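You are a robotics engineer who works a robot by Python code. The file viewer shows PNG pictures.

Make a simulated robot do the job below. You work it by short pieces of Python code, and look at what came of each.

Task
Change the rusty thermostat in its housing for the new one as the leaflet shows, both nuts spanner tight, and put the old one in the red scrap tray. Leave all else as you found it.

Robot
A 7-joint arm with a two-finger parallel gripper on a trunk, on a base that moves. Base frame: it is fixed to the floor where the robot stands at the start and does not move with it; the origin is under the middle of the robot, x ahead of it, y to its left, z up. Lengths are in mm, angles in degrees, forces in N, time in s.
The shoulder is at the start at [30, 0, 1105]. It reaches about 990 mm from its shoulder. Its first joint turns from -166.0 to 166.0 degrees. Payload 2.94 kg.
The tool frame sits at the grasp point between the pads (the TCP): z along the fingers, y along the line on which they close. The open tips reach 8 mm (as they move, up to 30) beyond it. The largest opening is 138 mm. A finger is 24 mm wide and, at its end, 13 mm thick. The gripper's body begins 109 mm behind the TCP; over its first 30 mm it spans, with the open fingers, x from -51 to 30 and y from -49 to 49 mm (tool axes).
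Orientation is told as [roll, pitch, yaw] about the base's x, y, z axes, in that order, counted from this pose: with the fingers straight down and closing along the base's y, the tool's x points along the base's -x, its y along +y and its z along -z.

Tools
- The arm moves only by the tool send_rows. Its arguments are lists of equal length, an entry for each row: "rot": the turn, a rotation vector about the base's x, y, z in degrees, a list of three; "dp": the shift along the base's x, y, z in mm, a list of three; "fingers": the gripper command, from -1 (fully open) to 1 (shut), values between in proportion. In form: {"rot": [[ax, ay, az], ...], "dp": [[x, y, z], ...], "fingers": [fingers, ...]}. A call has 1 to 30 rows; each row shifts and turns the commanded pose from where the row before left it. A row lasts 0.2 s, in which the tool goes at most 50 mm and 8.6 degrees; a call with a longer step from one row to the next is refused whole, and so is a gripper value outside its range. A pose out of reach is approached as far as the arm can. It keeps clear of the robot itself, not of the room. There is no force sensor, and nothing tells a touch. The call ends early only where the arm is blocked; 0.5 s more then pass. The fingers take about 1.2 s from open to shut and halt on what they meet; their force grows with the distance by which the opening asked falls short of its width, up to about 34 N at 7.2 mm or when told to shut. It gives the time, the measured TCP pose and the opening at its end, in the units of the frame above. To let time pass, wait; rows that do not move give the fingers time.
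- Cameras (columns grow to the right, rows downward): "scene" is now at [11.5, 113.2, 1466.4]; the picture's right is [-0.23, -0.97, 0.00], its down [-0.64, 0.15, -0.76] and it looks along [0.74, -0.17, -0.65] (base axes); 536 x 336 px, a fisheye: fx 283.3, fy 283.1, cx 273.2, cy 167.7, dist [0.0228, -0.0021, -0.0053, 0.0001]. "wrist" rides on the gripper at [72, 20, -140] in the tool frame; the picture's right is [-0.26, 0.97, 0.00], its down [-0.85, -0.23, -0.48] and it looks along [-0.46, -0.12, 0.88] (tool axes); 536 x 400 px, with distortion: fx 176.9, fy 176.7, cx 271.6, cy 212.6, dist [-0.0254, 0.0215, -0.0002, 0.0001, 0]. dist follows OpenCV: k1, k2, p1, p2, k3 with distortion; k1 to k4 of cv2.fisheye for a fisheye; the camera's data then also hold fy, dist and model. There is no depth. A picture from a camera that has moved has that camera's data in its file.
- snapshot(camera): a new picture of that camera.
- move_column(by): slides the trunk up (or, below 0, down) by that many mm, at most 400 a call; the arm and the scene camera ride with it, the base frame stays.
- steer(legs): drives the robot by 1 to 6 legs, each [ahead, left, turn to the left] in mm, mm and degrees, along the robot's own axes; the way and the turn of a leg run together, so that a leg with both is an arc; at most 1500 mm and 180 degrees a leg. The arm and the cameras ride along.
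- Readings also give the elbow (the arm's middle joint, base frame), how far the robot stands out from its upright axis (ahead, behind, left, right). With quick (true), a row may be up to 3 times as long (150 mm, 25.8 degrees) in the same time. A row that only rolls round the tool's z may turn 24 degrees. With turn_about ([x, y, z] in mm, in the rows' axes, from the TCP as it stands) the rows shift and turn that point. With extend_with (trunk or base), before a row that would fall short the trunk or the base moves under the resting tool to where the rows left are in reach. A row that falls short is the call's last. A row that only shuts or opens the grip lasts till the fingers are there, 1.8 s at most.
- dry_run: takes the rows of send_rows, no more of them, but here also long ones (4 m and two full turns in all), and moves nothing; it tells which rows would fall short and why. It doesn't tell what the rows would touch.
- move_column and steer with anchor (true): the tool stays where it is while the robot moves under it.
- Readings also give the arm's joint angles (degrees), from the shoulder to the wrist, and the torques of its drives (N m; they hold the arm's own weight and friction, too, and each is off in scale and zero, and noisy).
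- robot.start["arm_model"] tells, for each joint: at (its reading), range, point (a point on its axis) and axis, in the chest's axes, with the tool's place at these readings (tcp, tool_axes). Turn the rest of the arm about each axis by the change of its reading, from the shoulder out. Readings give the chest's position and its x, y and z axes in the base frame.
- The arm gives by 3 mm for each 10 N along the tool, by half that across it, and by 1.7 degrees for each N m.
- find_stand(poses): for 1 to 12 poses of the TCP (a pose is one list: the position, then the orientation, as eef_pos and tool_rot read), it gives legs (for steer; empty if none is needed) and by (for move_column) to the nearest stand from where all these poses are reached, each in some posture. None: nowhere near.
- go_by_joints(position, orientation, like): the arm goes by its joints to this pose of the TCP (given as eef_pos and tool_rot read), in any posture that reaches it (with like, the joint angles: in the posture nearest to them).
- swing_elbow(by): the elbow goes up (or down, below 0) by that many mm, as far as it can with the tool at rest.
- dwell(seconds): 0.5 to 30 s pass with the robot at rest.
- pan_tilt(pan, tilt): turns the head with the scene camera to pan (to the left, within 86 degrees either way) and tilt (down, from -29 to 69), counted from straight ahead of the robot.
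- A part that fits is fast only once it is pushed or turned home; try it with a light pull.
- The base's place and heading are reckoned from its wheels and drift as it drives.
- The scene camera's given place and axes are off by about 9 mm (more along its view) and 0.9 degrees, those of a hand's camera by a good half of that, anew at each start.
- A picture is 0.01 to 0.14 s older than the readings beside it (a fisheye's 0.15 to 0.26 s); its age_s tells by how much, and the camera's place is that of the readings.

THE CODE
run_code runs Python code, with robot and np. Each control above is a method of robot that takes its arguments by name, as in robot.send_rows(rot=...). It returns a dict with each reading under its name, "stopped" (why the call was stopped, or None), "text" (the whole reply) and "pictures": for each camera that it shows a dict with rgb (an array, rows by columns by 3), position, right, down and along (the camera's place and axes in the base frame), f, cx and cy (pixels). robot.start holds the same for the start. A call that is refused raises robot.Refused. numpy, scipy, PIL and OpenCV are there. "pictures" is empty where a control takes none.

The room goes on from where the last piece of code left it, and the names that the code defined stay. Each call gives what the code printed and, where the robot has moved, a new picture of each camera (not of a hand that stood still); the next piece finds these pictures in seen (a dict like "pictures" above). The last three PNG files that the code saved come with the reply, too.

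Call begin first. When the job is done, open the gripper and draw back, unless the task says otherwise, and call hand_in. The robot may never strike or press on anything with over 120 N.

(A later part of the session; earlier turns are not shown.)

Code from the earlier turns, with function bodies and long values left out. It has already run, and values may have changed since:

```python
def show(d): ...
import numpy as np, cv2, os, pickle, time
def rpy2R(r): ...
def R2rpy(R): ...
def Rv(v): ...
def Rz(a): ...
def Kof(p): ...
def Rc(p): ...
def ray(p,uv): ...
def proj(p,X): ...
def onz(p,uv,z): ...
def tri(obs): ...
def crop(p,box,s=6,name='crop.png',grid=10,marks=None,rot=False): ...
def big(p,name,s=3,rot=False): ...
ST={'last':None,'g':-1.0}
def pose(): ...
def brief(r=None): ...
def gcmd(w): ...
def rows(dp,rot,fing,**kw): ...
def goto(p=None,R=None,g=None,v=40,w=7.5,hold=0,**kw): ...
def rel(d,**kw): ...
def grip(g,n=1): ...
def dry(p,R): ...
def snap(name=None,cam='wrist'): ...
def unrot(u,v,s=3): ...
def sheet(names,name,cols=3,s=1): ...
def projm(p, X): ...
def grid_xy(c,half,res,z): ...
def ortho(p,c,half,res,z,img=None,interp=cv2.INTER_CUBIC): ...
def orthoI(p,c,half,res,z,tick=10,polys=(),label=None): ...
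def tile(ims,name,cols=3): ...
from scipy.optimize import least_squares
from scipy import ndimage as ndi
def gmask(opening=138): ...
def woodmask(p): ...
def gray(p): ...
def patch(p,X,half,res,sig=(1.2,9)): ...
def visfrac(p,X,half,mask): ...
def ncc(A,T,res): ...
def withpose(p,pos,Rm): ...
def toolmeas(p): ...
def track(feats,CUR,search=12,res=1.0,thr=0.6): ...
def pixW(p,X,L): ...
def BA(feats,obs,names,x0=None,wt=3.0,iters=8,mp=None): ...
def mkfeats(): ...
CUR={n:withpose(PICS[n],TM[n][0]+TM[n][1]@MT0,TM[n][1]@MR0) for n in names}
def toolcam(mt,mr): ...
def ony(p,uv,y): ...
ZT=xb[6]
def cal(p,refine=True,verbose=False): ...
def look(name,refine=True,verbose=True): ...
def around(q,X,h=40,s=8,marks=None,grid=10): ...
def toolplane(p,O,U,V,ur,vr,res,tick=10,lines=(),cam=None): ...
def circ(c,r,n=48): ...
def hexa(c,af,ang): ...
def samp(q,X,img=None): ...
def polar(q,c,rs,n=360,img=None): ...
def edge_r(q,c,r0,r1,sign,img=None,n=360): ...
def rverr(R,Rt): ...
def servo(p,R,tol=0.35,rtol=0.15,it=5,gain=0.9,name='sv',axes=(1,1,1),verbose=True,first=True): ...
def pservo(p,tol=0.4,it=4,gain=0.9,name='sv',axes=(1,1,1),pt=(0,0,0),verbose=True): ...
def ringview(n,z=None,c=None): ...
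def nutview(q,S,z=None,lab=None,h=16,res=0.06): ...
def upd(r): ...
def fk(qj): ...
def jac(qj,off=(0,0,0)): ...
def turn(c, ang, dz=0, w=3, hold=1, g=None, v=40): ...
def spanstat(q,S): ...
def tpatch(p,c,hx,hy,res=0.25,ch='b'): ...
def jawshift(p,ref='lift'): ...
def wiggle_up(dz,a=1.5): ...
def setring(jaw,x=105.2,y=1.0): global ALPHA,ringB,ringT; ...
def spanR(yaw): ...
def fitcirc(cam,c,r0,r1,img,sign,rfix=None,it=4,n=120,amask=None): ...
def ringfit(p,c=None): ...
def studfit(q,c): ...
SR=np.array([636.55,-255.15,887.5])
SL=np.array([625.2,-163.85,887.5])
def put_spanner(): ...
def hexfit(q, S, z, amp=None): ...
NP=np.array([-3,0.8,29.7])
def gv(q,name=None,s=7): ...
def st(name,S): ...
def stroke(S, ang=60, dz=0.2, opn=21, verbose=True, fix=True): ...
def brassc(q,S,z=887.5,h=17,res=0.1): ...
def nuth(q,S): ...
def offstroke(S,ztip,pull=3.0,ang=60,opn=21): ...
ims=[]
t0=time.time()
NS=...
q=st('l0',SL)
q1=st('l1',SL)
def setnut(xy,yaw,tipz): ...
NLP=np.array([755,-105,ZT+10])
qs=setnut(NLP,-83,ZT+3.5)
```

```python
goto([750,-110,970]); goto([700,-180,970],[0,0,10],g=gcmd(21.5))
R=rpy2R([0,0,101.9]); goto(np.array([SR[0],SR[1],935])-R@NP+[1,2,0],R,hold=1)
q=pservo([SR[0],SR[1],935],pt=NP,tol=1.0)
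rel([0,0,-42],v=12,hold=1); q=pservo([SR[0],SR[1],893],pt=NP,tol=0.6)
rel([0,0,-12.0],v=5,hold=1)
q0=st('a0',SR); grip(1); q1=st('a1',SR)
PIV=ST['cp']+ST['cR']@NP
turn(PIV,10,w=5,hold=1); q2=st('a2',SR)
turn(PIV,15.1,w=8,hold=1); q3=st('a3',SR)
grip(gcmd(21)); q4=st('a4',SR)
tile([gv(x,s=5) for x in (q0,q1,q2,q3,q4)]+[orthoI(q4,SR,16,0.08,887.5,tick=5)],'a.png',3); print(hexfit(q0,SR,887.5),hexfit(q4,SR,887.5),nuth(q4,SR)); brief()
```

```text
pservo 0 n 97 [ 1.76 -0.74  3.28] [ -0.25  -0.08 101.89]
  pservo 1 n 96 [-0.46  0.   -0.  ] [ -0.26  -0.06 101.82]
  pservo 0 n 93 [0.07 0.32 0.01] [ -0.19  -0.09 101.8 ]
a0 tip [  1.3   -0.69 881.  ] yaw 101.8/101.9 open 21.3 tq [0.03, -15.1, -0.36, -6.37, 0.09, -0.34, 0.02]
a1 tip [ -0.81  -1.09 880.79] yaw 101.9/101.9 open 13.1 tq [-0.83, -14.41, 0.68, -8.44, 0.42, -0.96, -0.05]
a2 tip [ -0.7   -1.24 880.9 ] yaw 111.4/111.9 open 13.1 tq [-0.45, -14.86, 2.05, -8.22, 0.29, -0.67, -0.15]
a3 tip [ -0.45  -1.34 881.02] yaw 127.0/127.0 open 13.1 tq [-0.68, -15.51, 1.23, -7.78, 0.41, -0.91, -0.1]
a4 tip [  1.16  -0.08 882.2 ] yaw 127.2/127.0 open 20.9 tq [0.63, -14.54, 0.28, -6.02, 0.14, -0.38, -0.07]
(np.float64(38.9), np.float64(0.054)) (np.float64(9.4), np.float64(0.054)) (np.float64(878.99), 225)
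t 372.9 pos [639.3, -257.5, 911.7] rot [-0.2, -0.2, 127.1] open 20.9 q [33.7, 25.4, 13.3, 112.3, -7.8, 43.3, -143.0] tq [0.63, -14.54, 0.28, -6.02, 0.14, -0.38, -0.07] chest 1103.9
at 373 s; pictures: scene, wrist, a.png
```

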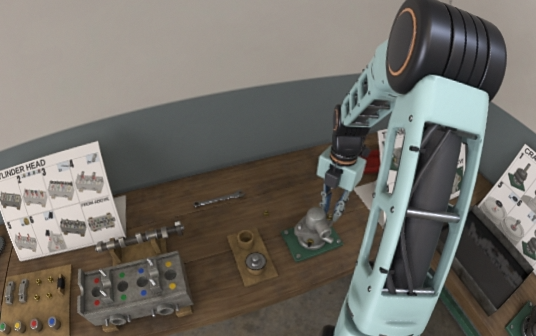

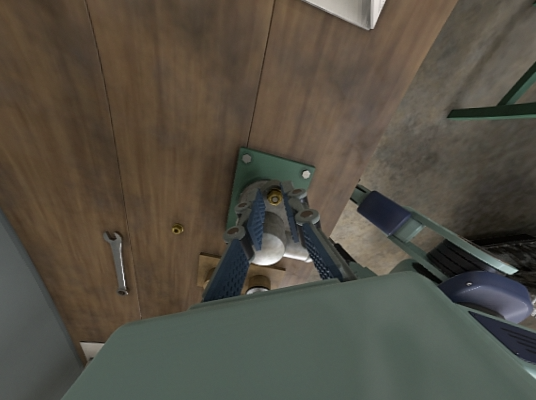

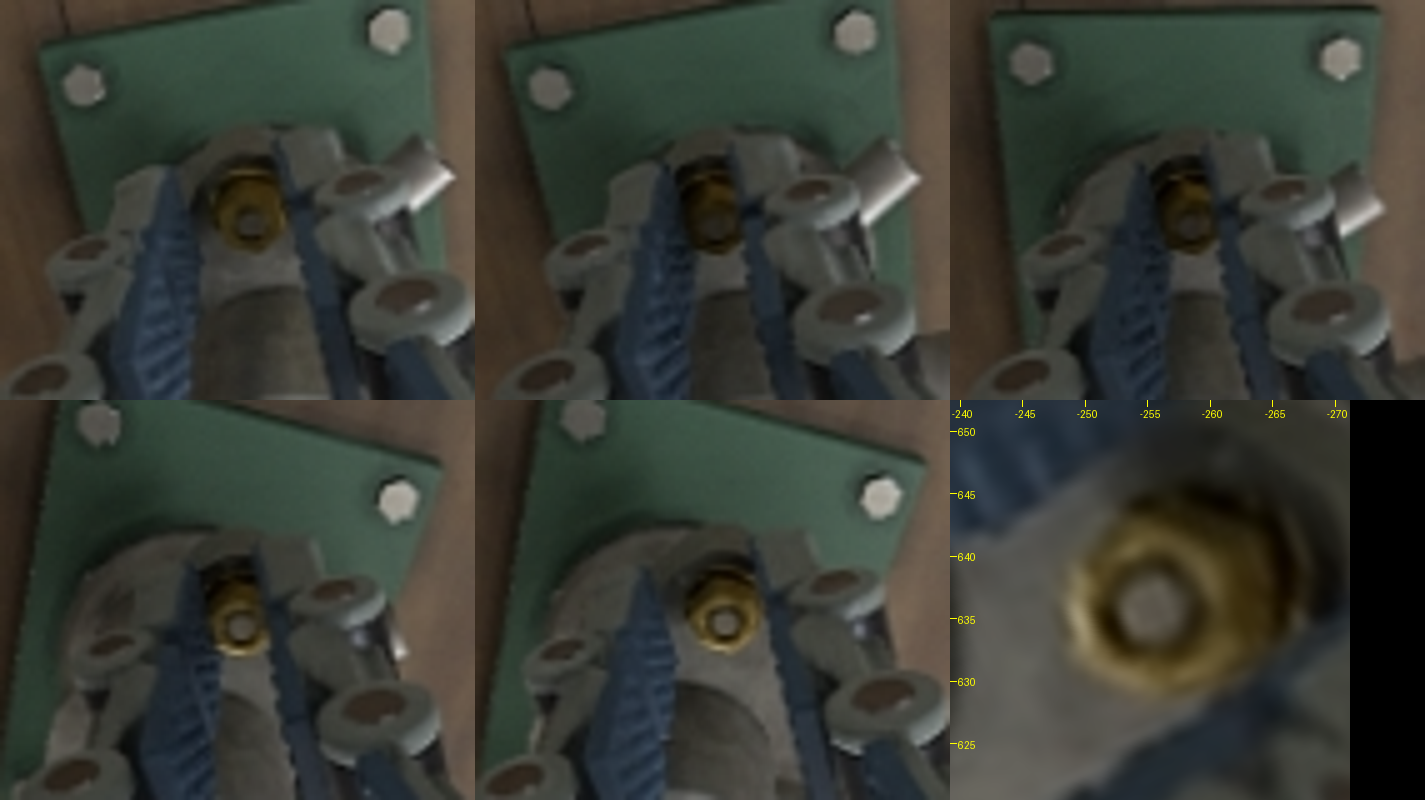

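```python
SR2=np.array([635.85,-255.45,887.5]); NS=1; ims=[]
for k in range(26):
    q,fr=offstroke(SR2,881.0+0.21*NS); NS+=1
    ims.append(orthoI(q,SR2,16,0.16,887.5,tick=5,polys=[[SR2]],label=str(NS)))
    if fr or ST['last']['stopped']: break
tile(ims,'a.png',7); print(NS)
```

```text
open 13.2 13.2 tip [ -0.3  -0.1 880.7] [  0.2  -0.9 881. ] pull-rise 0.01 tq [-0.81, -17.46, 1.45, -7.78, 0.7, -0.19, -0.03] h (np.float64(878.8), 235)
open 13.1 13.1 tip [ -0.2   0.1 881.1] [  0.   -0.6 881.2] pull-rise -0.00 tq [-2.06, -15.31, 1.9, -7.23, 0.8, -0.36, -0.02] h (np.float64(878.8), 234)
open 13.2 13.2 tip [ -0.1   0.4 880.9] [ -0.2  -0.3 881.2] pull-rise 0.07 tq [-1.32, -15.94, 1.46, -8.6, 0.45, -0.77, 0.04] h (np.float64(880.04), 222)
open 13.2 13.2 tip [ -0.1   0.1 880.9] [ -0.1  -0.6 881.1] pull-rise 0.03 tq [-0.88, -16.35, 1.69, -6.69, 0.59, 0.0, 0.02] h (np.float64(879.46), 233)
open 13.2 13.2 tip [ -0.1   0.3 880.7] [ -0.2  -0.5 881. ] pull-rise -0.06 tq [-1.79, -20.57, 1.29, -9.7, 0.56, -0.21, 0.07] h (np.float64(879.34), 240)
open 13.2 13.2 tip [ -0.3   0.1 881.6] [  0.1  -0.7 881.8] pull-rise -0.10 tq [-0.75, -14.81, 1.32, -6.49, 0.59, 0.51, -0.07] h (np.float64(879.8), 242)
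open 13.3 13.3 tip [ -0.3  -0.  882.2] [  0.1  -0.7 882.4] pull-rise -0.03 tq [-1.16, -14.62, 1.03, -6.28, 0.55, 0.82, -0.08] h (np.float64(880.57), 239)
open 13.0 13.0 tip [ -0.3  -0.1 881.7] [  0.1  -0.8 881.7] pull-rise 0.04 tq [-0.86, -15.91, 1.08, -6.56, 0.6, 0.7, -0.09] h (np.float64(880.3), 243)
open 13.4 13.4 tip [ -0.1   0.2 882.5] [ -0.1  -0.5 882.7] pull-rise -0.00 tq [0.05, -15.18, 0.77, -7.55, 0.33, 0.08, 0.05] h (np.float64(879.96), 248)
open 13.4 13.4 tip [ -0.5  -0.5 882.6] [  0.4  -1.2 882.8] pull-rise 0.06 tq [-1.4, -15.85, 1.32, -6.92, 0.54, 0.68, -0.05] h (np.float64(881.25), 232)
open 13.2 13.2 tip [ -0.4  -0.5 883. ] [  0.3  -1.  883.2] pull-rise 0.02 tq [-1.06, -16.05, 1.35, -6.18, 0.69, 0.8, 0.02] h (np.float64(880.81), 240)
open 13.3 13.3 tip [ -0.3  -0.2 884. ] [  0.2  -0.9 884.1] pull-rise 0.04 tq [-0.55, -15.26, 0.6, -8.24, 0.34, -0.15, 0.1] h (np.float64(880.11), 258)
open 13.2 13.2 tip [ -0.6  -0.8 884.1] [  0.5  -1.4 884.2] pull-rise 0.10 tq [-1.45, -14.91, 2.28, -7.07, 0.91, 0.02, 0.0] h (np.float64(881.06), 238)
open 13.0 13.0 tip [ -0.1   0.2 883.9] [ -0.1  -0.6 884. ] pull-rise 0.06 tq [0.22, -15.95, -0.28, -7.08, 0.01, -0.01, 0.0] h (np.float64(881.39), 249)
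open 13.2 13.2 tip [  0.    0.6 883.5] [ -0.3  -0.2 883.7] pull-rise -0.02 tq [0.2, -16.57, 0.1, -8.0, 0.12, -0.32, 0.04] h (np.float64(881.25), 250)
open 13.2 13.2 tip [ -0.5  -0.4 884. ] [  0.3  -1.  884.1] pull-rise 0.04 tq [-0.78, -14.85, 0.4, -6.05, 0.3, 0.53, 0.02] h (np.float64(881.31), 257)
open 13.2 13.2 tip [ -0.3  -0.2 884. ] [  0.1  -0.9 884.1] pull-rise 0.07 tq [-0.43, -15.45, 0.2, -5.86, 0.12, 0.44, -0.06] h (np.float64(880.92), 260)
open 13.3 13.3 tip [ -0.2   0.1 884.2] [  0.   -0.7 884.4] pull-rise 0.01 tq [-1.42, -16.93, 1.32, -8.26, 0.52, -0.41, 0.07] h (np.float64(882.89), 236)
open 13.4 13.4 tip [ -0.1   0.4 884.9] [ -0.2  -0.5 885.1] pull-rise -0.03 tq [-1.02, -15.9, 1.59, -7.72, 0.58, -0.15, 0.04] h (np.float64(883.19), 238)
open 13.2 13.2 tip [ -0.4  -0.3 885. ] [  0.3  -1.  885.1] pull-rise -0.01 tq [-0.91, -17.14, 1.63, -7.89, 0.6, 0.04, -0.01] h (np.float64(883.39), 238)
open 13.5 13.5 tip [ -0.3  -0.1 884.8] [  0.1  -0.9 885. ] pull-rise 0.07 tq [-1.22, -15.66, 2.14, -7.4, 0.69, 0.25, -0.06] h (np.float64(882.78), 252)
open 13.4 13.4 tip [ -0.3  -0.3 884.7] [  0.2  -0.9 884.8] pull-rise 0.01 tq [-1.17, -16.91, 1.92, -9.45, 0.62, -0.83, -0.05] h (np.float64(883.62), 240)
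open 13.4 13.4 tip [ -0.5  -0.6 884.8] [  0.4  -1.2 885. ] pull-rise 0.01 tq [-0.74, -16.28, 2.03, -7.4, 0.63, 0.43, -0.09] h (np.float64(882.96), 259)
open 13.1 13.1 tip [ -0.    0.4 885.4] [  0.2  -0.5 885.3] pull-rise 2.55 tq [0.02, -14.17, 0.31, -6.49, 0.12, -0.21, -0.02] FREE?
25
at 534 s; pictures: scene, wrist, a.png
```

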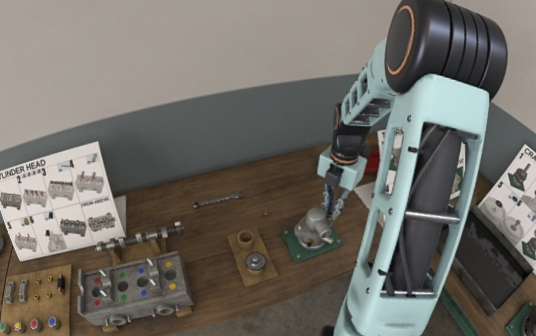

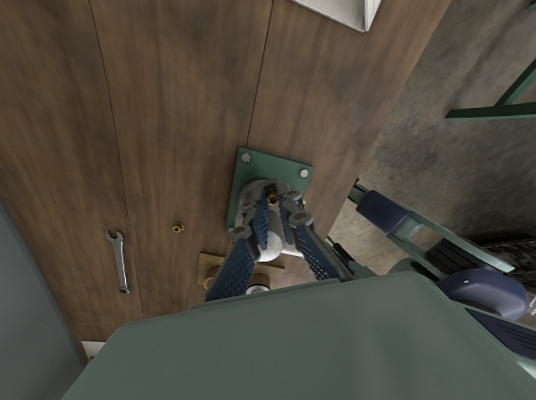

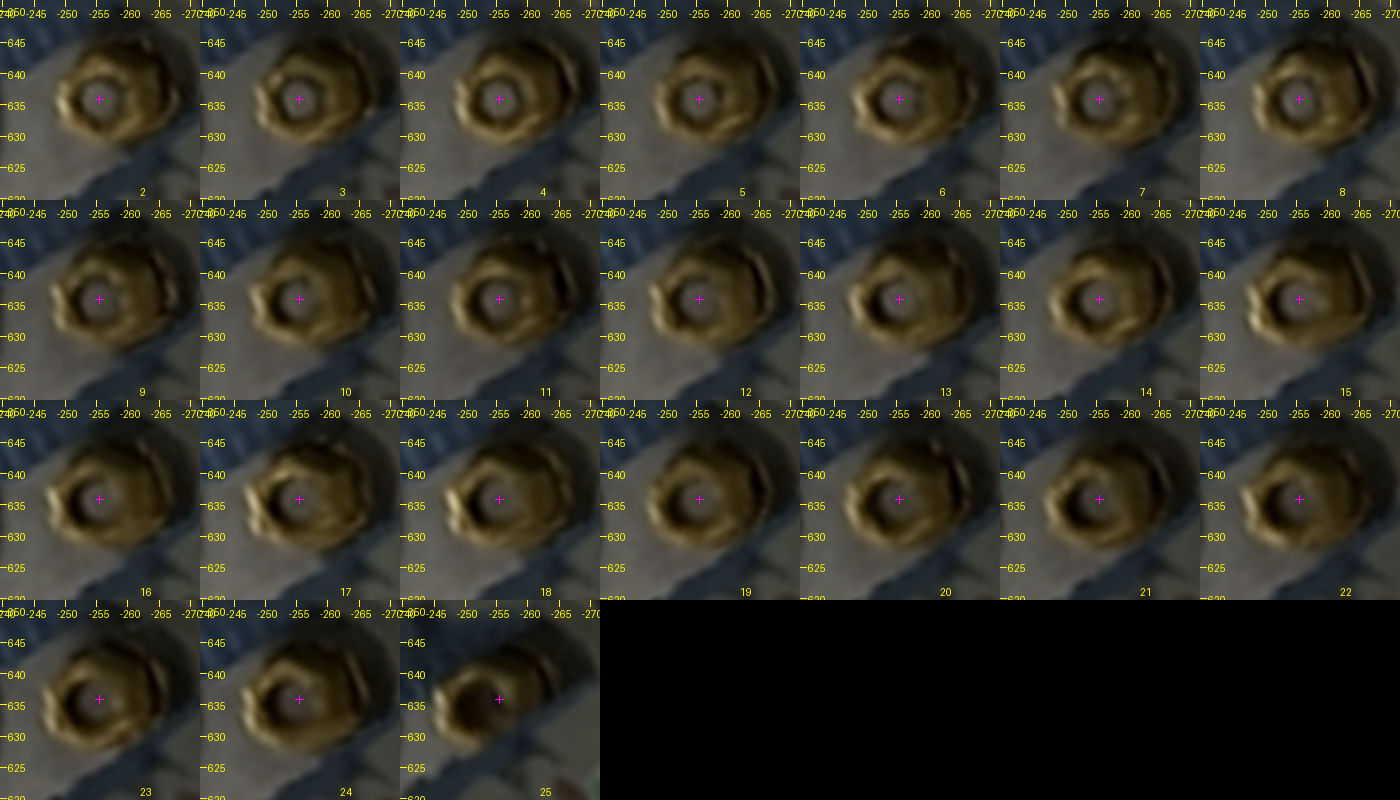

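```python
rel([0,0,10],v=2.5,hold=1); q=st('l0',SR2); rel([0,0,47],v=15,hold=1); q1=st('l1',SR2)
NRP=np.array([762,-165,ZT+10])
qs=setnut(NRP,97,ZT+4.2)
tile([gv(x,s=5) for x in (q,q1)+qs],'a.png',3)
```

```text
l0 tip [  0.38   0.59 898.7 ] yaw 127.0/127.0 open 13.1 tq [0.29, -13.46, -0.12, -6.96, 0.03, -0.26, 0.08]
l1 tip [ -0.36  -0.28 945.36] yaw 127.0/127.0 open 13.1 tq [0.3, -12.37, -0.11, -7.64, 0.13, -0.17, -0.01]
s0 tip [ -0.49  -0.17 802.91] yaw 96.8/97.0 open 13.1 tq [-0.55, -18.89, -0.27, -6.96, 0.02, -0.36, 0.01]
s1 tip [ -0.87  -0.02 802.85] yaw 96.8/97.0 open 13.1 tq [-0.1, -18.16, 0.03, -5.76, 0.08, -0.19, 0.08]
s2 tip [ -1.22   0.02 801.75] yaw 96.8/97.0 open 24.1 tq [0.5, -19.42, 0.0, -6.5, 0.05, -0.39, -0.04]
s3 tip [ -0.92   0.2  831.04] yaw 96.8/97.0 open 24.1 tq [0.16, -18.09, 0.31, -7.15, 0.08, -0.25, -0.09]
at 543 s; pictures: scene, wrist, a.png
```

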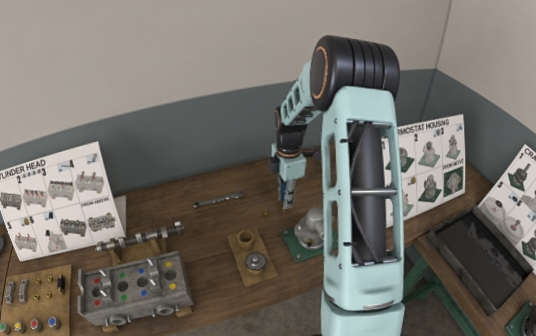

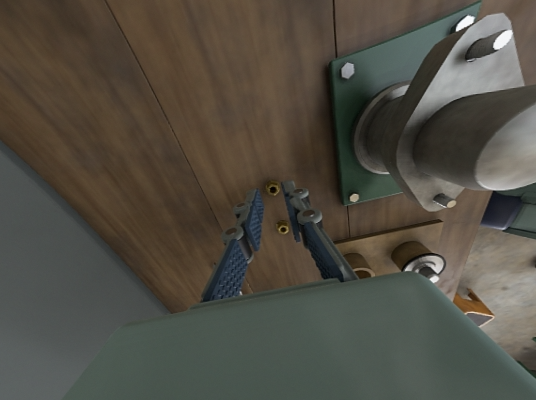

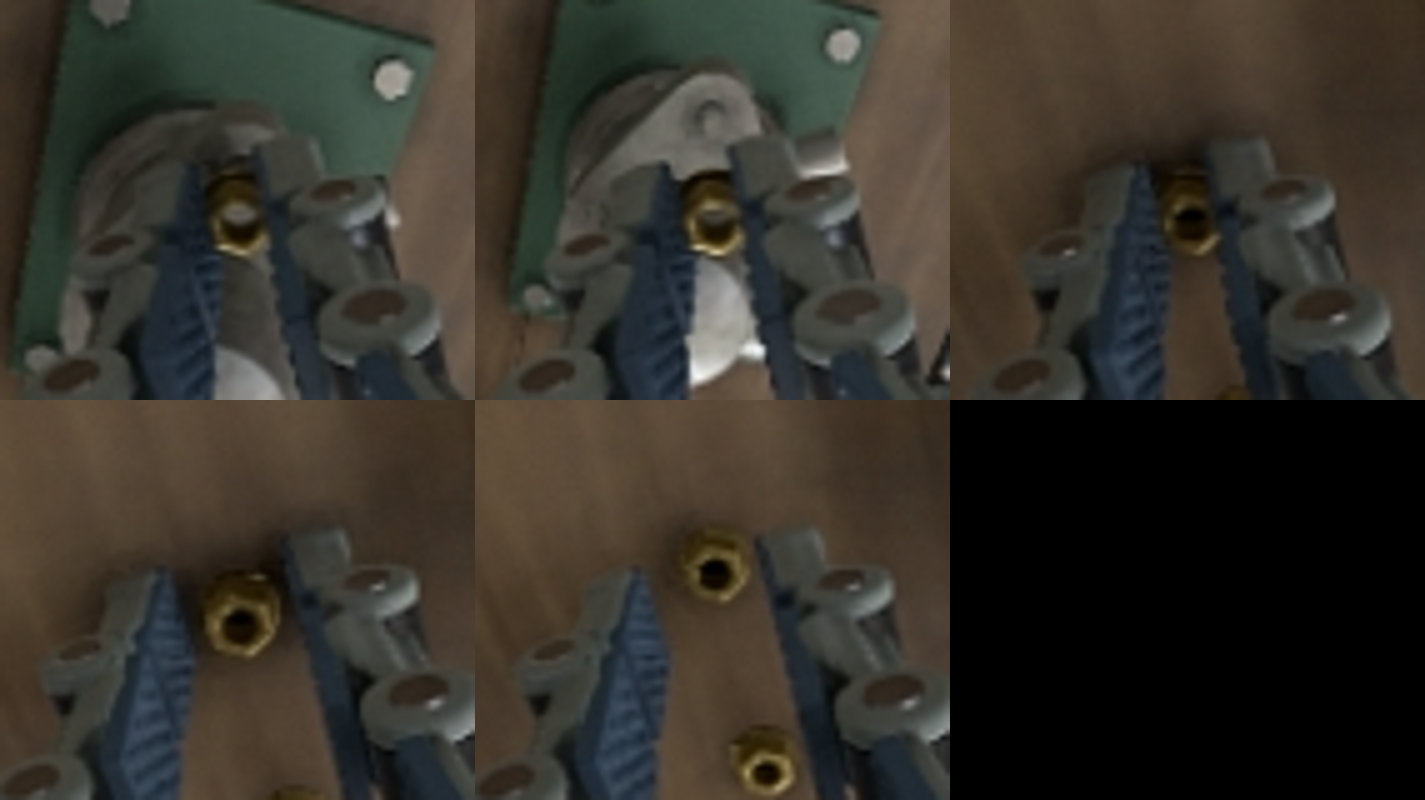

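```python
goto([760,-165,975],v=30); goto([700,-215,975],[0,0,7],g=-1)
goto([700,-218,930],[0,0,7],hold=1); qa=look('cov0')
HC=np.array([630.65,-209.6,877.0]); CP=np.array([0,0.8,30.5])
R=rpy2R([0,0,6.9]); goto([660,-210,965],R,g=gcmd(64)); goto(np.array([HC[0],HC[1],925])-R@CP+[1,2,0],R,hold=1)
q=pservo([HC[0],HC[1],925],pt=CP,tol=0.6)
rel([0,0,-33.5],v=10,hold=1); q=pservo([HC[0],HC[1],891.5],pt=CP,tol=0.5,name='cov1')
tile([orthoI(qa,HC,65,0.2,877,polys=[[HC]]),crop(q,(190,130,370,270),5,None,grid=0)],'a.png',2)
```

```text
cov0 n 76 tcp [ 697.62 -221.44  923.62] rpy [ 0.01 -0.08  6.81] err [-2.38 -3.44 -6.38] [ 0.02 -0.07 -0.19] open 137.9
  pservo 0 n 63 [ 1.19 -1.19  5.52] [ 0.04 -0.04  6.86]
  pservo 1 n 65 [0.01 0.47 1.53] [0.06 0.03 6.86]
  pservo 2 n 62 [0.02 0.58 0.59] [ 0.04 -0.01  6.85]
  pservo 0 n 57 [0.57 0.68 0.65] [0.03 0.04 6.87]
  pservo 1 n 55 [-0.05 -0.1   0.61] [0.03 0.01 6.86]
  pservo 2 n 56 [-0.04 -0.08  0.55] [0.05 0.01 6.86]
  pservo 3 n 59 [ 0.22  0.88 -0.53] [ 0.03 -0.02  6.87]
  pservo 4 n 60 [-1.04  0.3  -0.36] [ 0.04 -0.01  6.82]
at 555 s; pictures: scene, wrist, a.png
```

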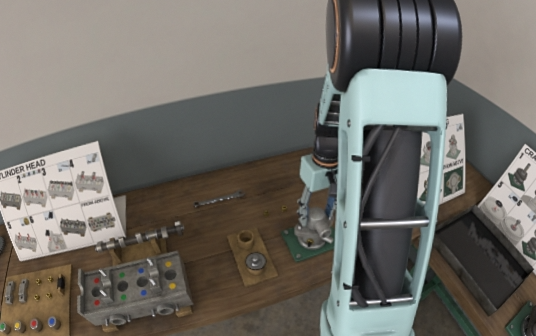

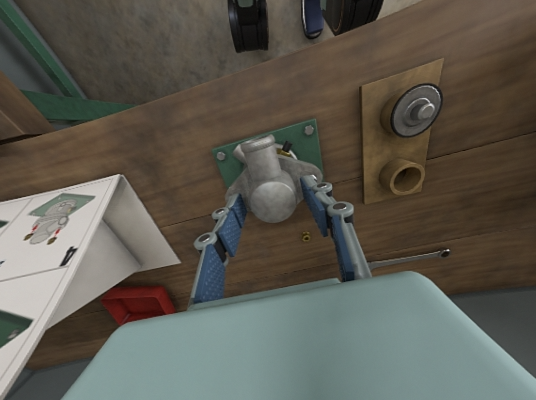

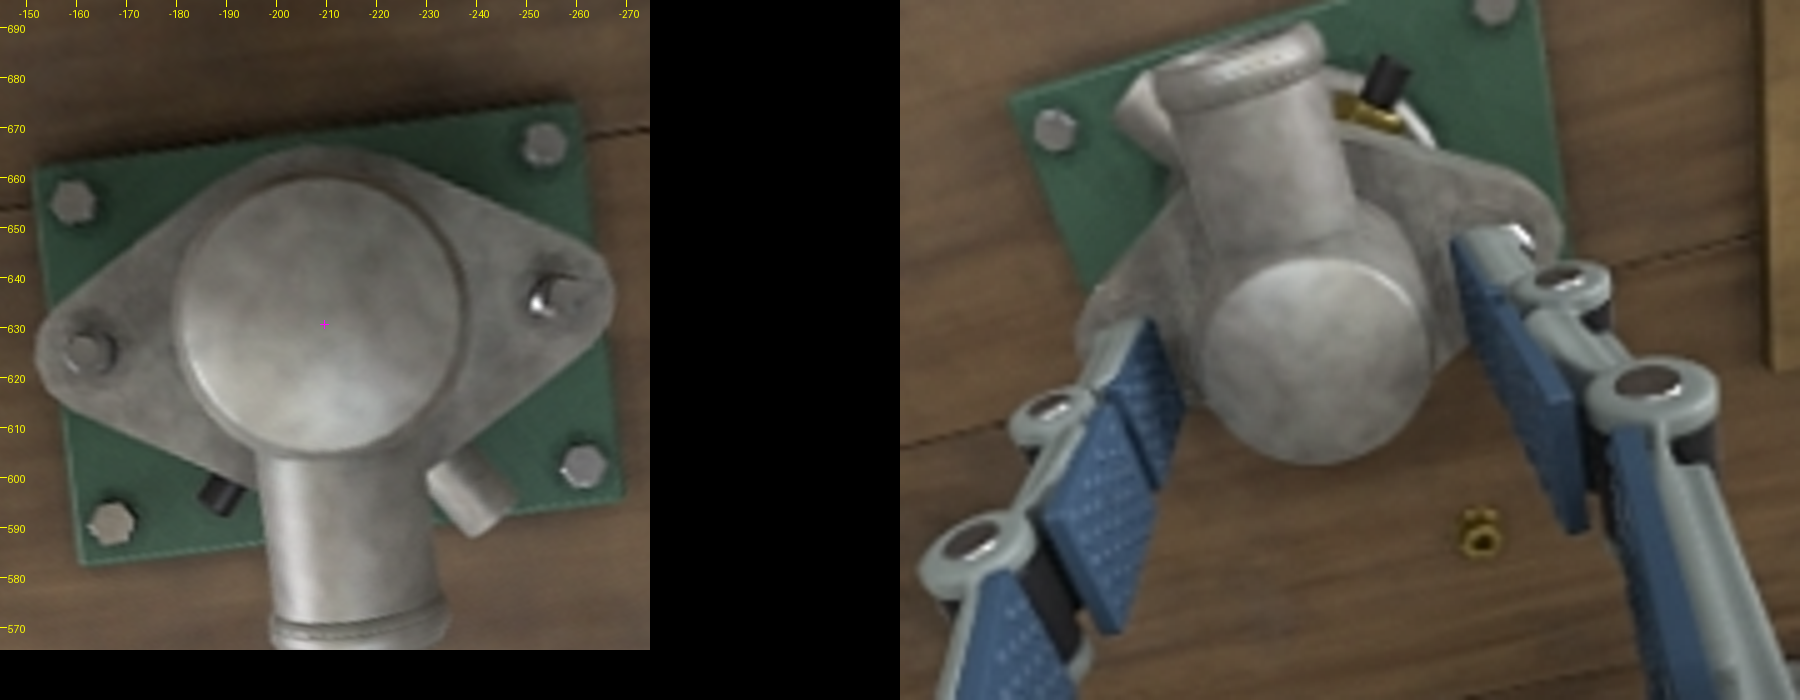

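```python
grip(gcmd(54)); grip(1); qg=look('cov2'); brief(); COVG=dict(t=qg['t'].copy(),R=qg['R'].copy())
ims=[crop(qg,(190,130,370,270),3,None,grid=0)]
for k,dz in enumerate([4,6,12,25]):
    rel([0,0,dz],v=3 if k<3 else 8,hold=1); q=look('cov%d'%(3+k)); print(ST['last']['joint torques']); ims.append(crop(q,(190,130,370,270),3,None,grid=0))
    if abs(q['t'][2]-(ST['cp']-ST['op'])[2])>4: break
tile(ims,'a.png',3)
```

```text
cov2 n 61 tcp [ 631.8  -210.5   922.52] rpy [0.09 0.   6.86] err [-1.66 -2.71 -6.97] [ 0.09  0.01 -0.04] open 50.8
t 556.7 pos [633.1, -210.5, 922.2] rot [0.1, 0.0, 6.8] open 50.8 q [7.9, 21.1, -10.6, 116.5, 5.6, 42.9, -28.7] tq [-0.85, -13.61, -1.48, -6.35, -0.06, -0.33, -0.02] chest 1105.1  
cov3 n 58 tcp [ 631.58 -210.42  925.63] rpy [ 0.09 -0.01  6.84] err [-1.88 -2.63 -7.86] [ 0.09  0.   -0.06] open 50.8
[-0.18, -13.52, -1.44, -7.63, -0.01, -0.27, 0.03]
cov4 n 61 tcp [ 631.69 -210.55  932.  ] rpy [ 0.11 -0.    6.85] err [-1.77 -2.76 -7.5 ] [ 0.11  0.01 -0.05] open 50.8
[0.03, -13.83, -1.29, -7.55, 0.03, -0.23, 0.0]
cov5 n 64 tcp [ 632.21 -210.71  944.52] rpy [ 0.12 -0.05  6.86] err [-1.25 -2.92 -6.98] [ 0.13 -0.03 -0.04] open 50.8
[-0.22, -12.99, -1.25, -7.52, 0.01, -0.23, 0.02]
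cov6 n 69 tcp [ 631.15 -210.25  969.93] rpy [ 0.09 -0.02  6.87] err [-2.31 -2.46 -6.56] [ 0.09 -0.01 -0.03] open 50.8
[0.08, -12.33, -1.55, -8.06, 0.12, -0.31, -0.06]
at 560 s; pictures: scene, wrist, a.png
```

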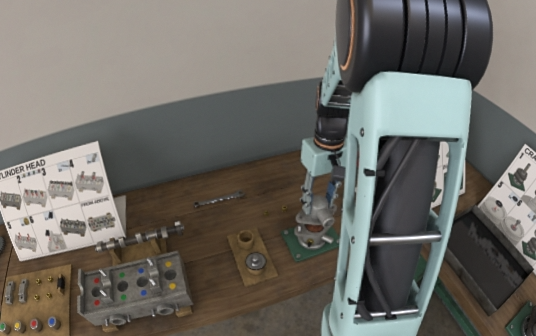

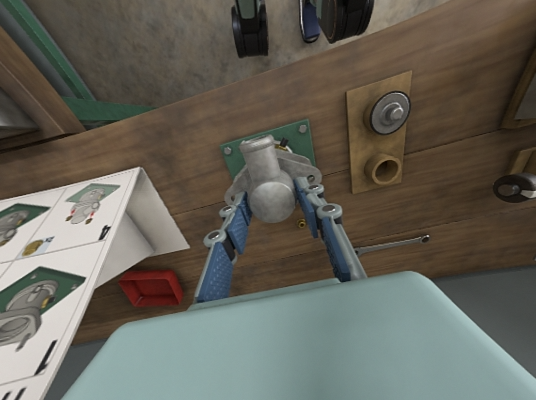

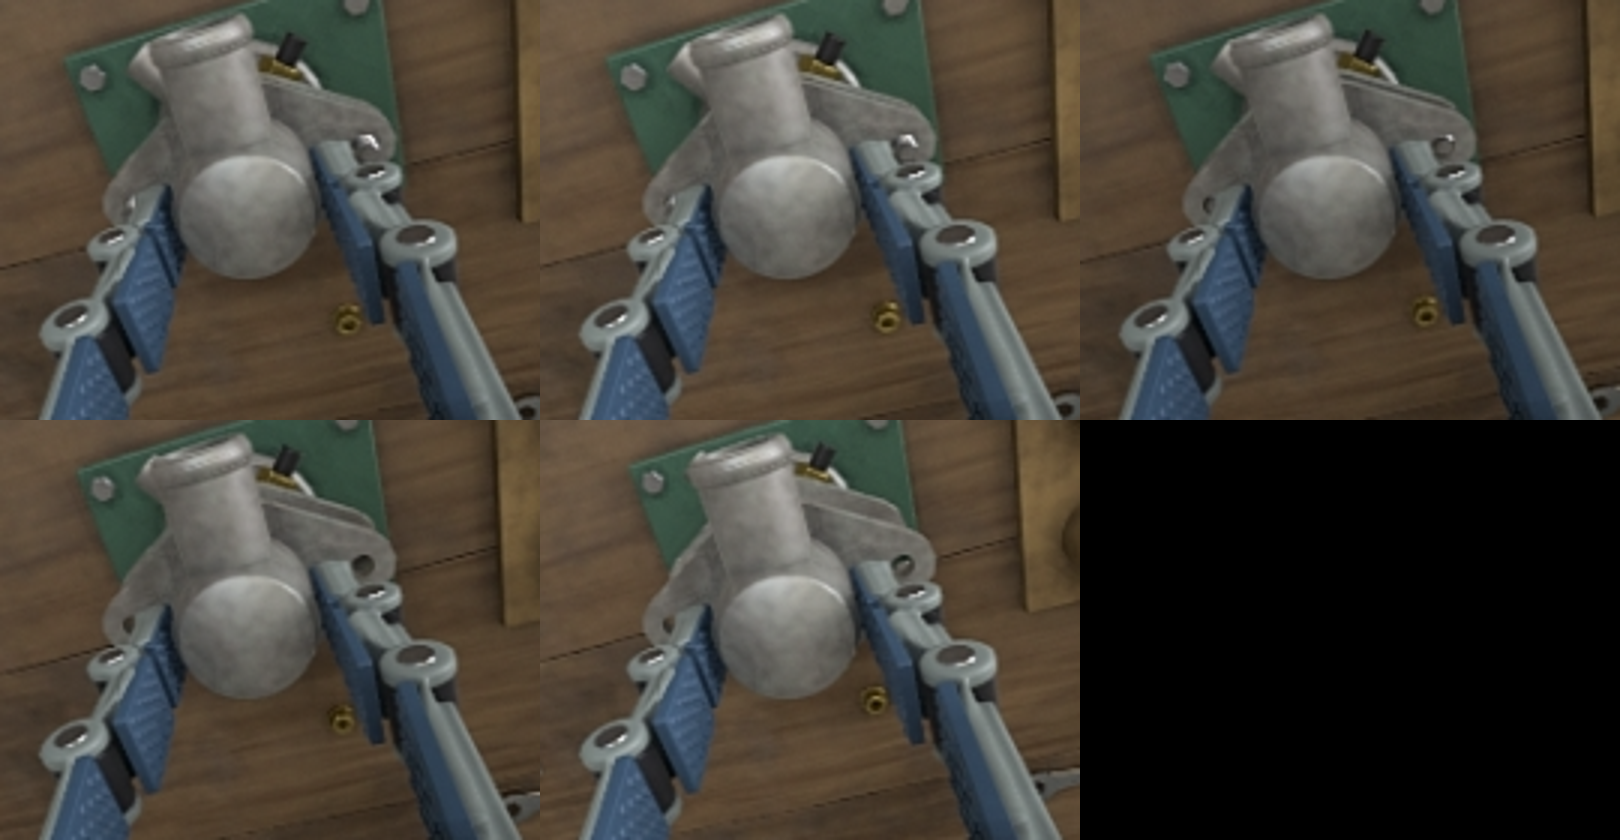

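```python
rel([0,0,20],v=10); COVP=np.array([835,-260.])
goto(np.array([*COVP,990])+ST['op'],v=30); goto(np.array([*COVP,872])+ST['op'],v=20,hold=1); q=pservo([*COVP,870],tol=1.2)
def touchdown(maxd,step=1.5,lim=2.2,name='td'):
    q=look(name,verbose=False); z0=q['t'][2]; c0=ST['cp'][2]; 
    for k in range(int(np.ceil(maxd/step))):
        rel([0,0,-step],hold=1); q=look(name,verbose=False); lag=(q['t'][2]-z0)-(ST['cp'][2]-c0)
        print('  z %.2f lag %.2f'%(q['t'][2],lag),q['t'][:2].round(2),ST['last']['joint torques'])
        if lag>lim: return q,True
    return q,False
rel([0,0,-11],v=4,hold=1); q,ok=touchdown(14); print(ok)
crop(q,(190,130,370,270),4,'a.png',grid=0)
```

```text
pservo 0 n 42 [ 0.92 -1.19 -0.64] [0.08 0.08 6.79]
  z 857.93 lag -0.25 [ 833.77 -259.21] [0.03, -23.62, -1.5, -8.38, -0.01, -0.16, -0.02]
  z 856.81 lag 0.14 [ 834.03 -259.24] [-0.03, -22.53, -2.15, -8.71, 0.07, -0.34, -0.03]
  z 855.05 lag -0.13 [ 834.12 -259.2 ] [0.27, -22.57, -1.47, -8.0, 0.12, -0.34, -0.03]
  z 854.41 lag 0.73 [ 834.18 -259.27] [0.04, -23.52, -2.04, -8.7, 0.08, -0.31, 0.02]
  z 853.00 lag 0.83 [ 834.25 -259.17] [0.16, -22.88, -1.37, -8.0, 0.1, -0.28, -0.12]
  z 853.01 lag 2.33 [ 834.26 -259.14] [0.81, -20.91, -1.2, -7.54, 0.16, -0.24, -0.1]
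True
at 569 s; pictures: scene, wrist, a.png
```

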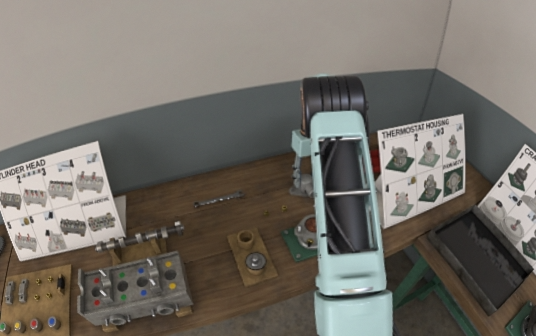

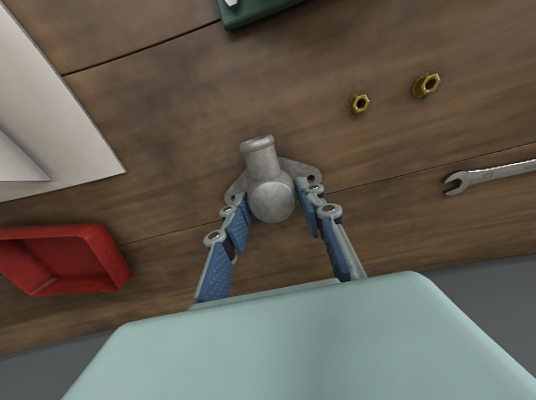

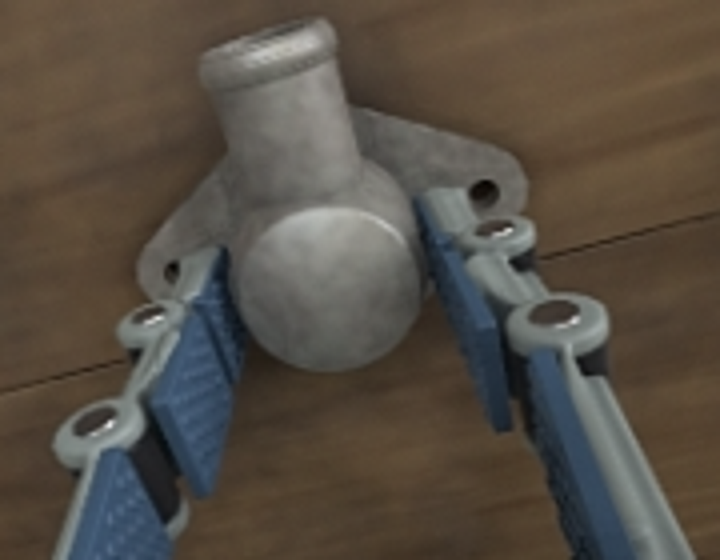

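```python
rel([0,0,1.0],hold=1); q=look('covset'); COVT=dict(t=q['t'].copy(),R=q['R'].copy())
grip(gcmd(66)); rel([0,0,40],v=12); rel([0,0,70],g=-1)
def go(p,rpy,**kw): 
    kw.setdefault('hold',1); return goto(np.array(p,float)+ST['op'],rpy,**kw)
go([700,-218,945],[0,0,7]); q0=look('o0')
go([640,-210,945],[0,0,7]); q1=look('o1')
go([600,-210,935],[0,-20,7]); q2=look('o2')
go([630,-45,935],[0,0,7]); q3=look('o3')
go([560,-30,925],[0,-15,7]); q4=look('o4')
tile([around(q,[630.6,-209.6,875],45,6) for q in (q0,q1,q2)]+[around(q,[570,-35,850],45,6) for q in (q1,q3,q4)],'a.png',3)
```

```text
covset n 42 tcp [ 834.39 -259.1   853.02] rpy [-0.04  0.07  6.75] err [-2.29 -2.02 -7.11] [-0.05  0.07 -0.15] open 50.8
o0 n 75 tcp [ 700.34 -217.94  946.67] rpy [-0.   -0.23  6.82] err [-2.26 -1.67 -6.82] [ 0.02 -0.23 -0.18] open 137.2
o1 n 56 tcp [ 639.78 -211.22  944.69] rpy [-0.01 -0.27  6.83] err [-2.82 -2.96 -8.8 ] [ 0.03 -0.27 -0.17] open 137.2
o2 n 54 tcp [ 600.81 -211.34  935.44] rpy [  0.01 -20.14   6.81] err [-1.8  -3.07 -8.05] [ 0.03 -0.14 -0.19] open 137.2
o3 n 52 tcp [629.52 -45.7  936.48] rpy [-0.36  0.01  6.85] err [-3.08 -2.43 -7.01] [-0.36 -0.03 -0.15] open 137.2
o4 n 62 tcp [561.55 -31.44 927.44] rpy [  0.17 -14.98   6.71] err [-1.05 -3.17 -6.05] [ 0.16  0.04 -0.24] open 137.2
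at 580 s; pictures: scene, wrist, a.png
```

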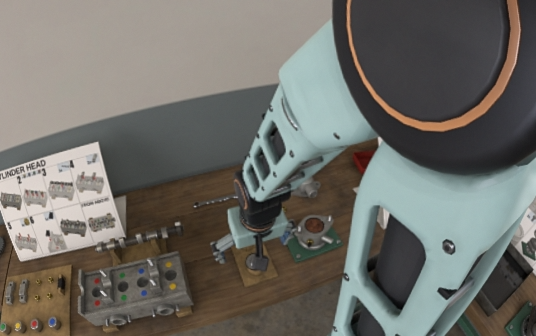

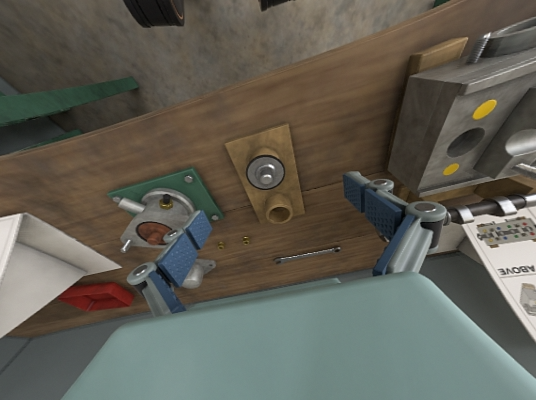

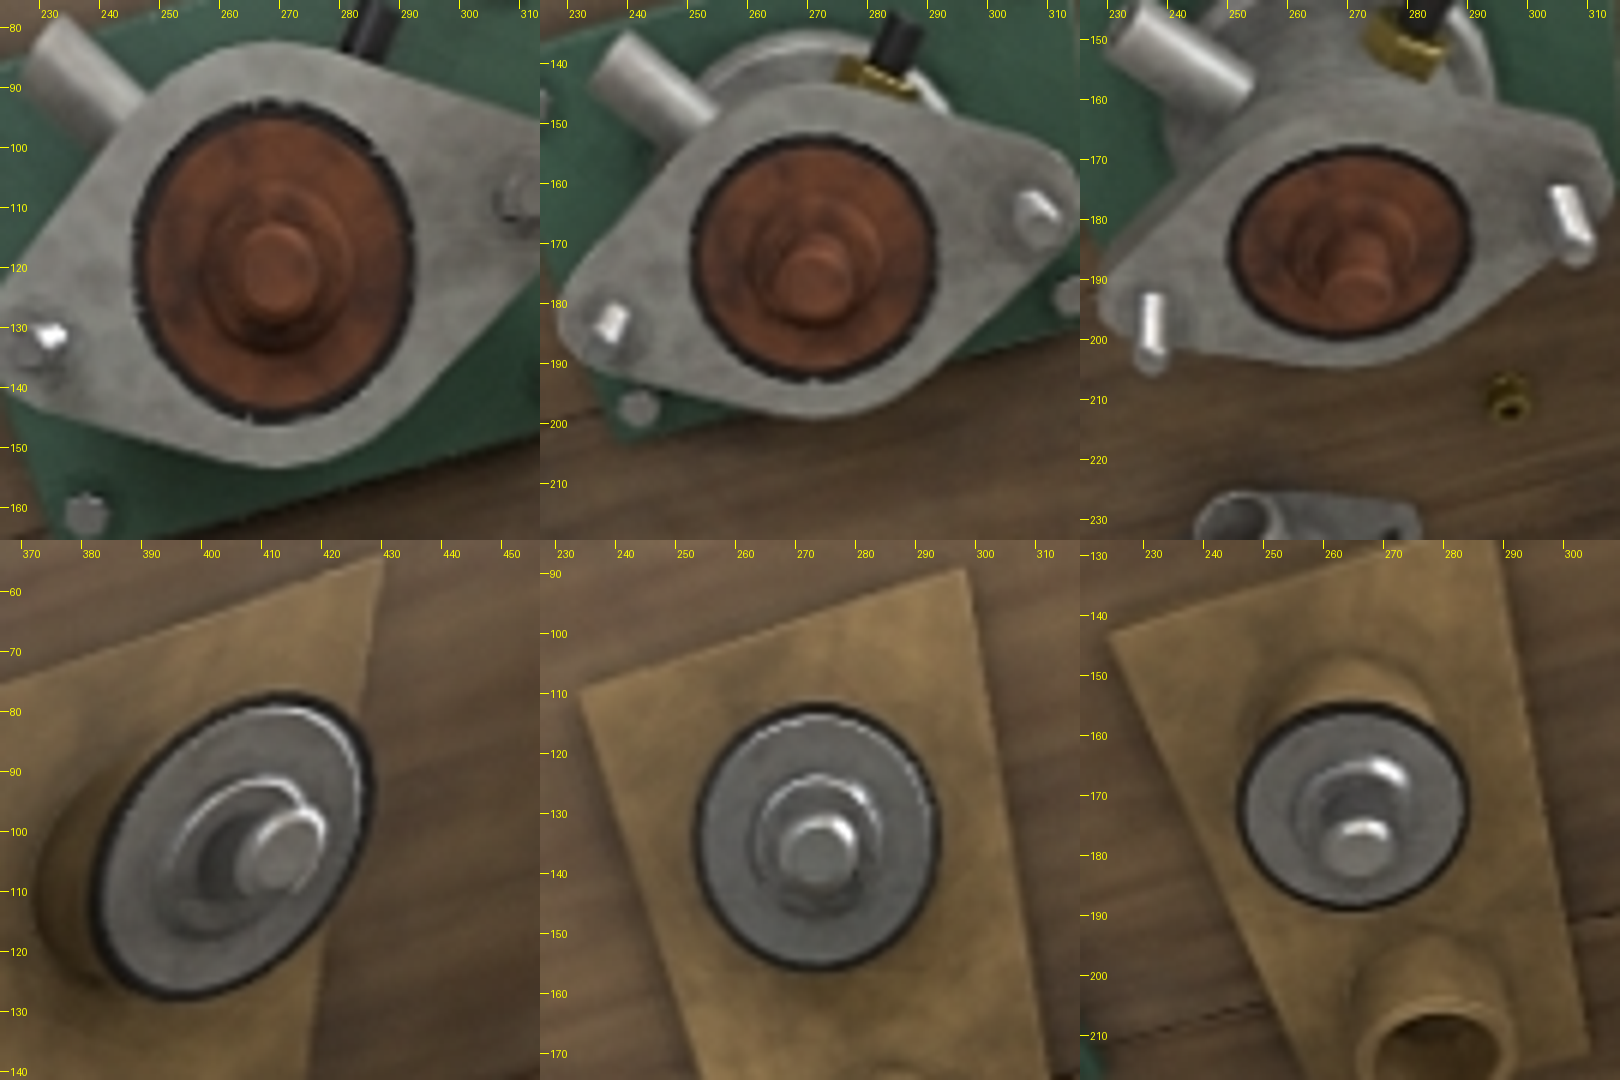

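```python
def rimfit(ns,c0,r0,sign=-1,band=2.5):
    # joint 3D fit of a level circle (inner edge of the dark seal) over several views
    c=np.array(c0,float); r=r0
    for it in range(3):
        O=[]
        for n in ns:
            q=CUR[n]; g=np.ascontiguousarray(np.log(q['rgb'][...,0].astype(np.float32)+10))
            rs=np.arange(r-band,r+band,0.05); P,a=polar(q,c,rs,90,g); G=sign*np.gradient(ndi.gaussian_filter1d(P,3,axis=0),axis=0); rr=rs[G.argmax(0)]
            O.append((q,projm(q,np.c_[c[0]+rr*np.cos(a),c[1]+rr*np.sin(a),np.full(90,c[2])])))
        f=lambda x:np.concatenate([np.linalg.norm(onz(q,uv,x[2])[:,:2]-x[:2],axis=1)-x[3] for q,uv in O])
        s=least_squares(f,np.r_[c,r],loss='cauchy',f_scale=0.3); c=s.x[:3]; r=s.x[3]
    return c.round(2),round(r,2),np.median(np.abs(s.fun)).round(2)
print('old knob',tri([(CUR['o0'],(268.7,120)),(CUR['o1'],(271,176)),(CUR['o2'],(271.5,191.7))]))
print('new knob',tri([(CUR['o1'],(413,103)),(CUR['o3'],(274,136.5)),(CUR['o4'],(265.7,178.7))]))
X,e=tri([(CUR['o1'],(405,102.5)),(CUR['o3'],(273.5,134)),(CUR['o4'],(265,171.7))]);print(X,e)
print('old rim',rimfit(['o0','o1','o2'],[630.6,-209.6,869],24.7))
print('new rim',rimfit(['o1','o3','o4'],X,24.7))
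```

```text
old knob (array([ 629.48443909, -209.96363005,  882.37521068]), [[0.2, -0.0], [-0.1, -0.0], [-0.1, 0.0]])
new knob (array([576.83341305, -35.19564197, 853.63977274]), [[-0.1, 0.3], [-0.2, -0.3], [0.2, 0.0]])
[575.19275024 -35.11309885 839.12454544] [[-0.2, 0.1], [-0.0, -0.3], [0.1, 0.2]]
old rim (array([ 630.64, -209.62,  868.15]), np.float64(24.5), np.float64(0.21))
new rim (array([577.08, -35.2 , 839.7 ]), np.float64(24.51), np.float64(0.14))
at 580 s; pictures: none, as the robot has not moved
```

```python
OLD=np.array([630.64,-209.62,868.15]); NEW=np.array([577.08,-35.2,839.7])
go([620,-100,980],[0,0,7]); go([780,-250,1010],[0,-10,-30]); q0=look('tr0')
r=dry(np.array([880,-310,1010])+ST['op'],[0,-15,-60])
if 'every row' in r['text']: go([880,-310,1010],[0,-15,-60]); q1=look('tr1')
big(q0,'a.png',3); big(CUR['tr1'],'b.png',3)
```

```text
tr0 n 73 tcp [ 781.23 -250.63 1009.86] rpy [ -0.36 -10.24 -29.94] err [-1.37 -2.36 -8.63] [-0.43 -0.03 -0.01] open 137.2
every row is in reach
tr1 n 35 tcp [ 880.87 -311.36 1009.81] rpy [ -0.16 -15.03 -60.11] err [-1.73 -3.09 -8.68] [-0.1   0.12 -0.16] open 137.2
at 585 s; pictures: scene, wrist, a.png, b.png
```

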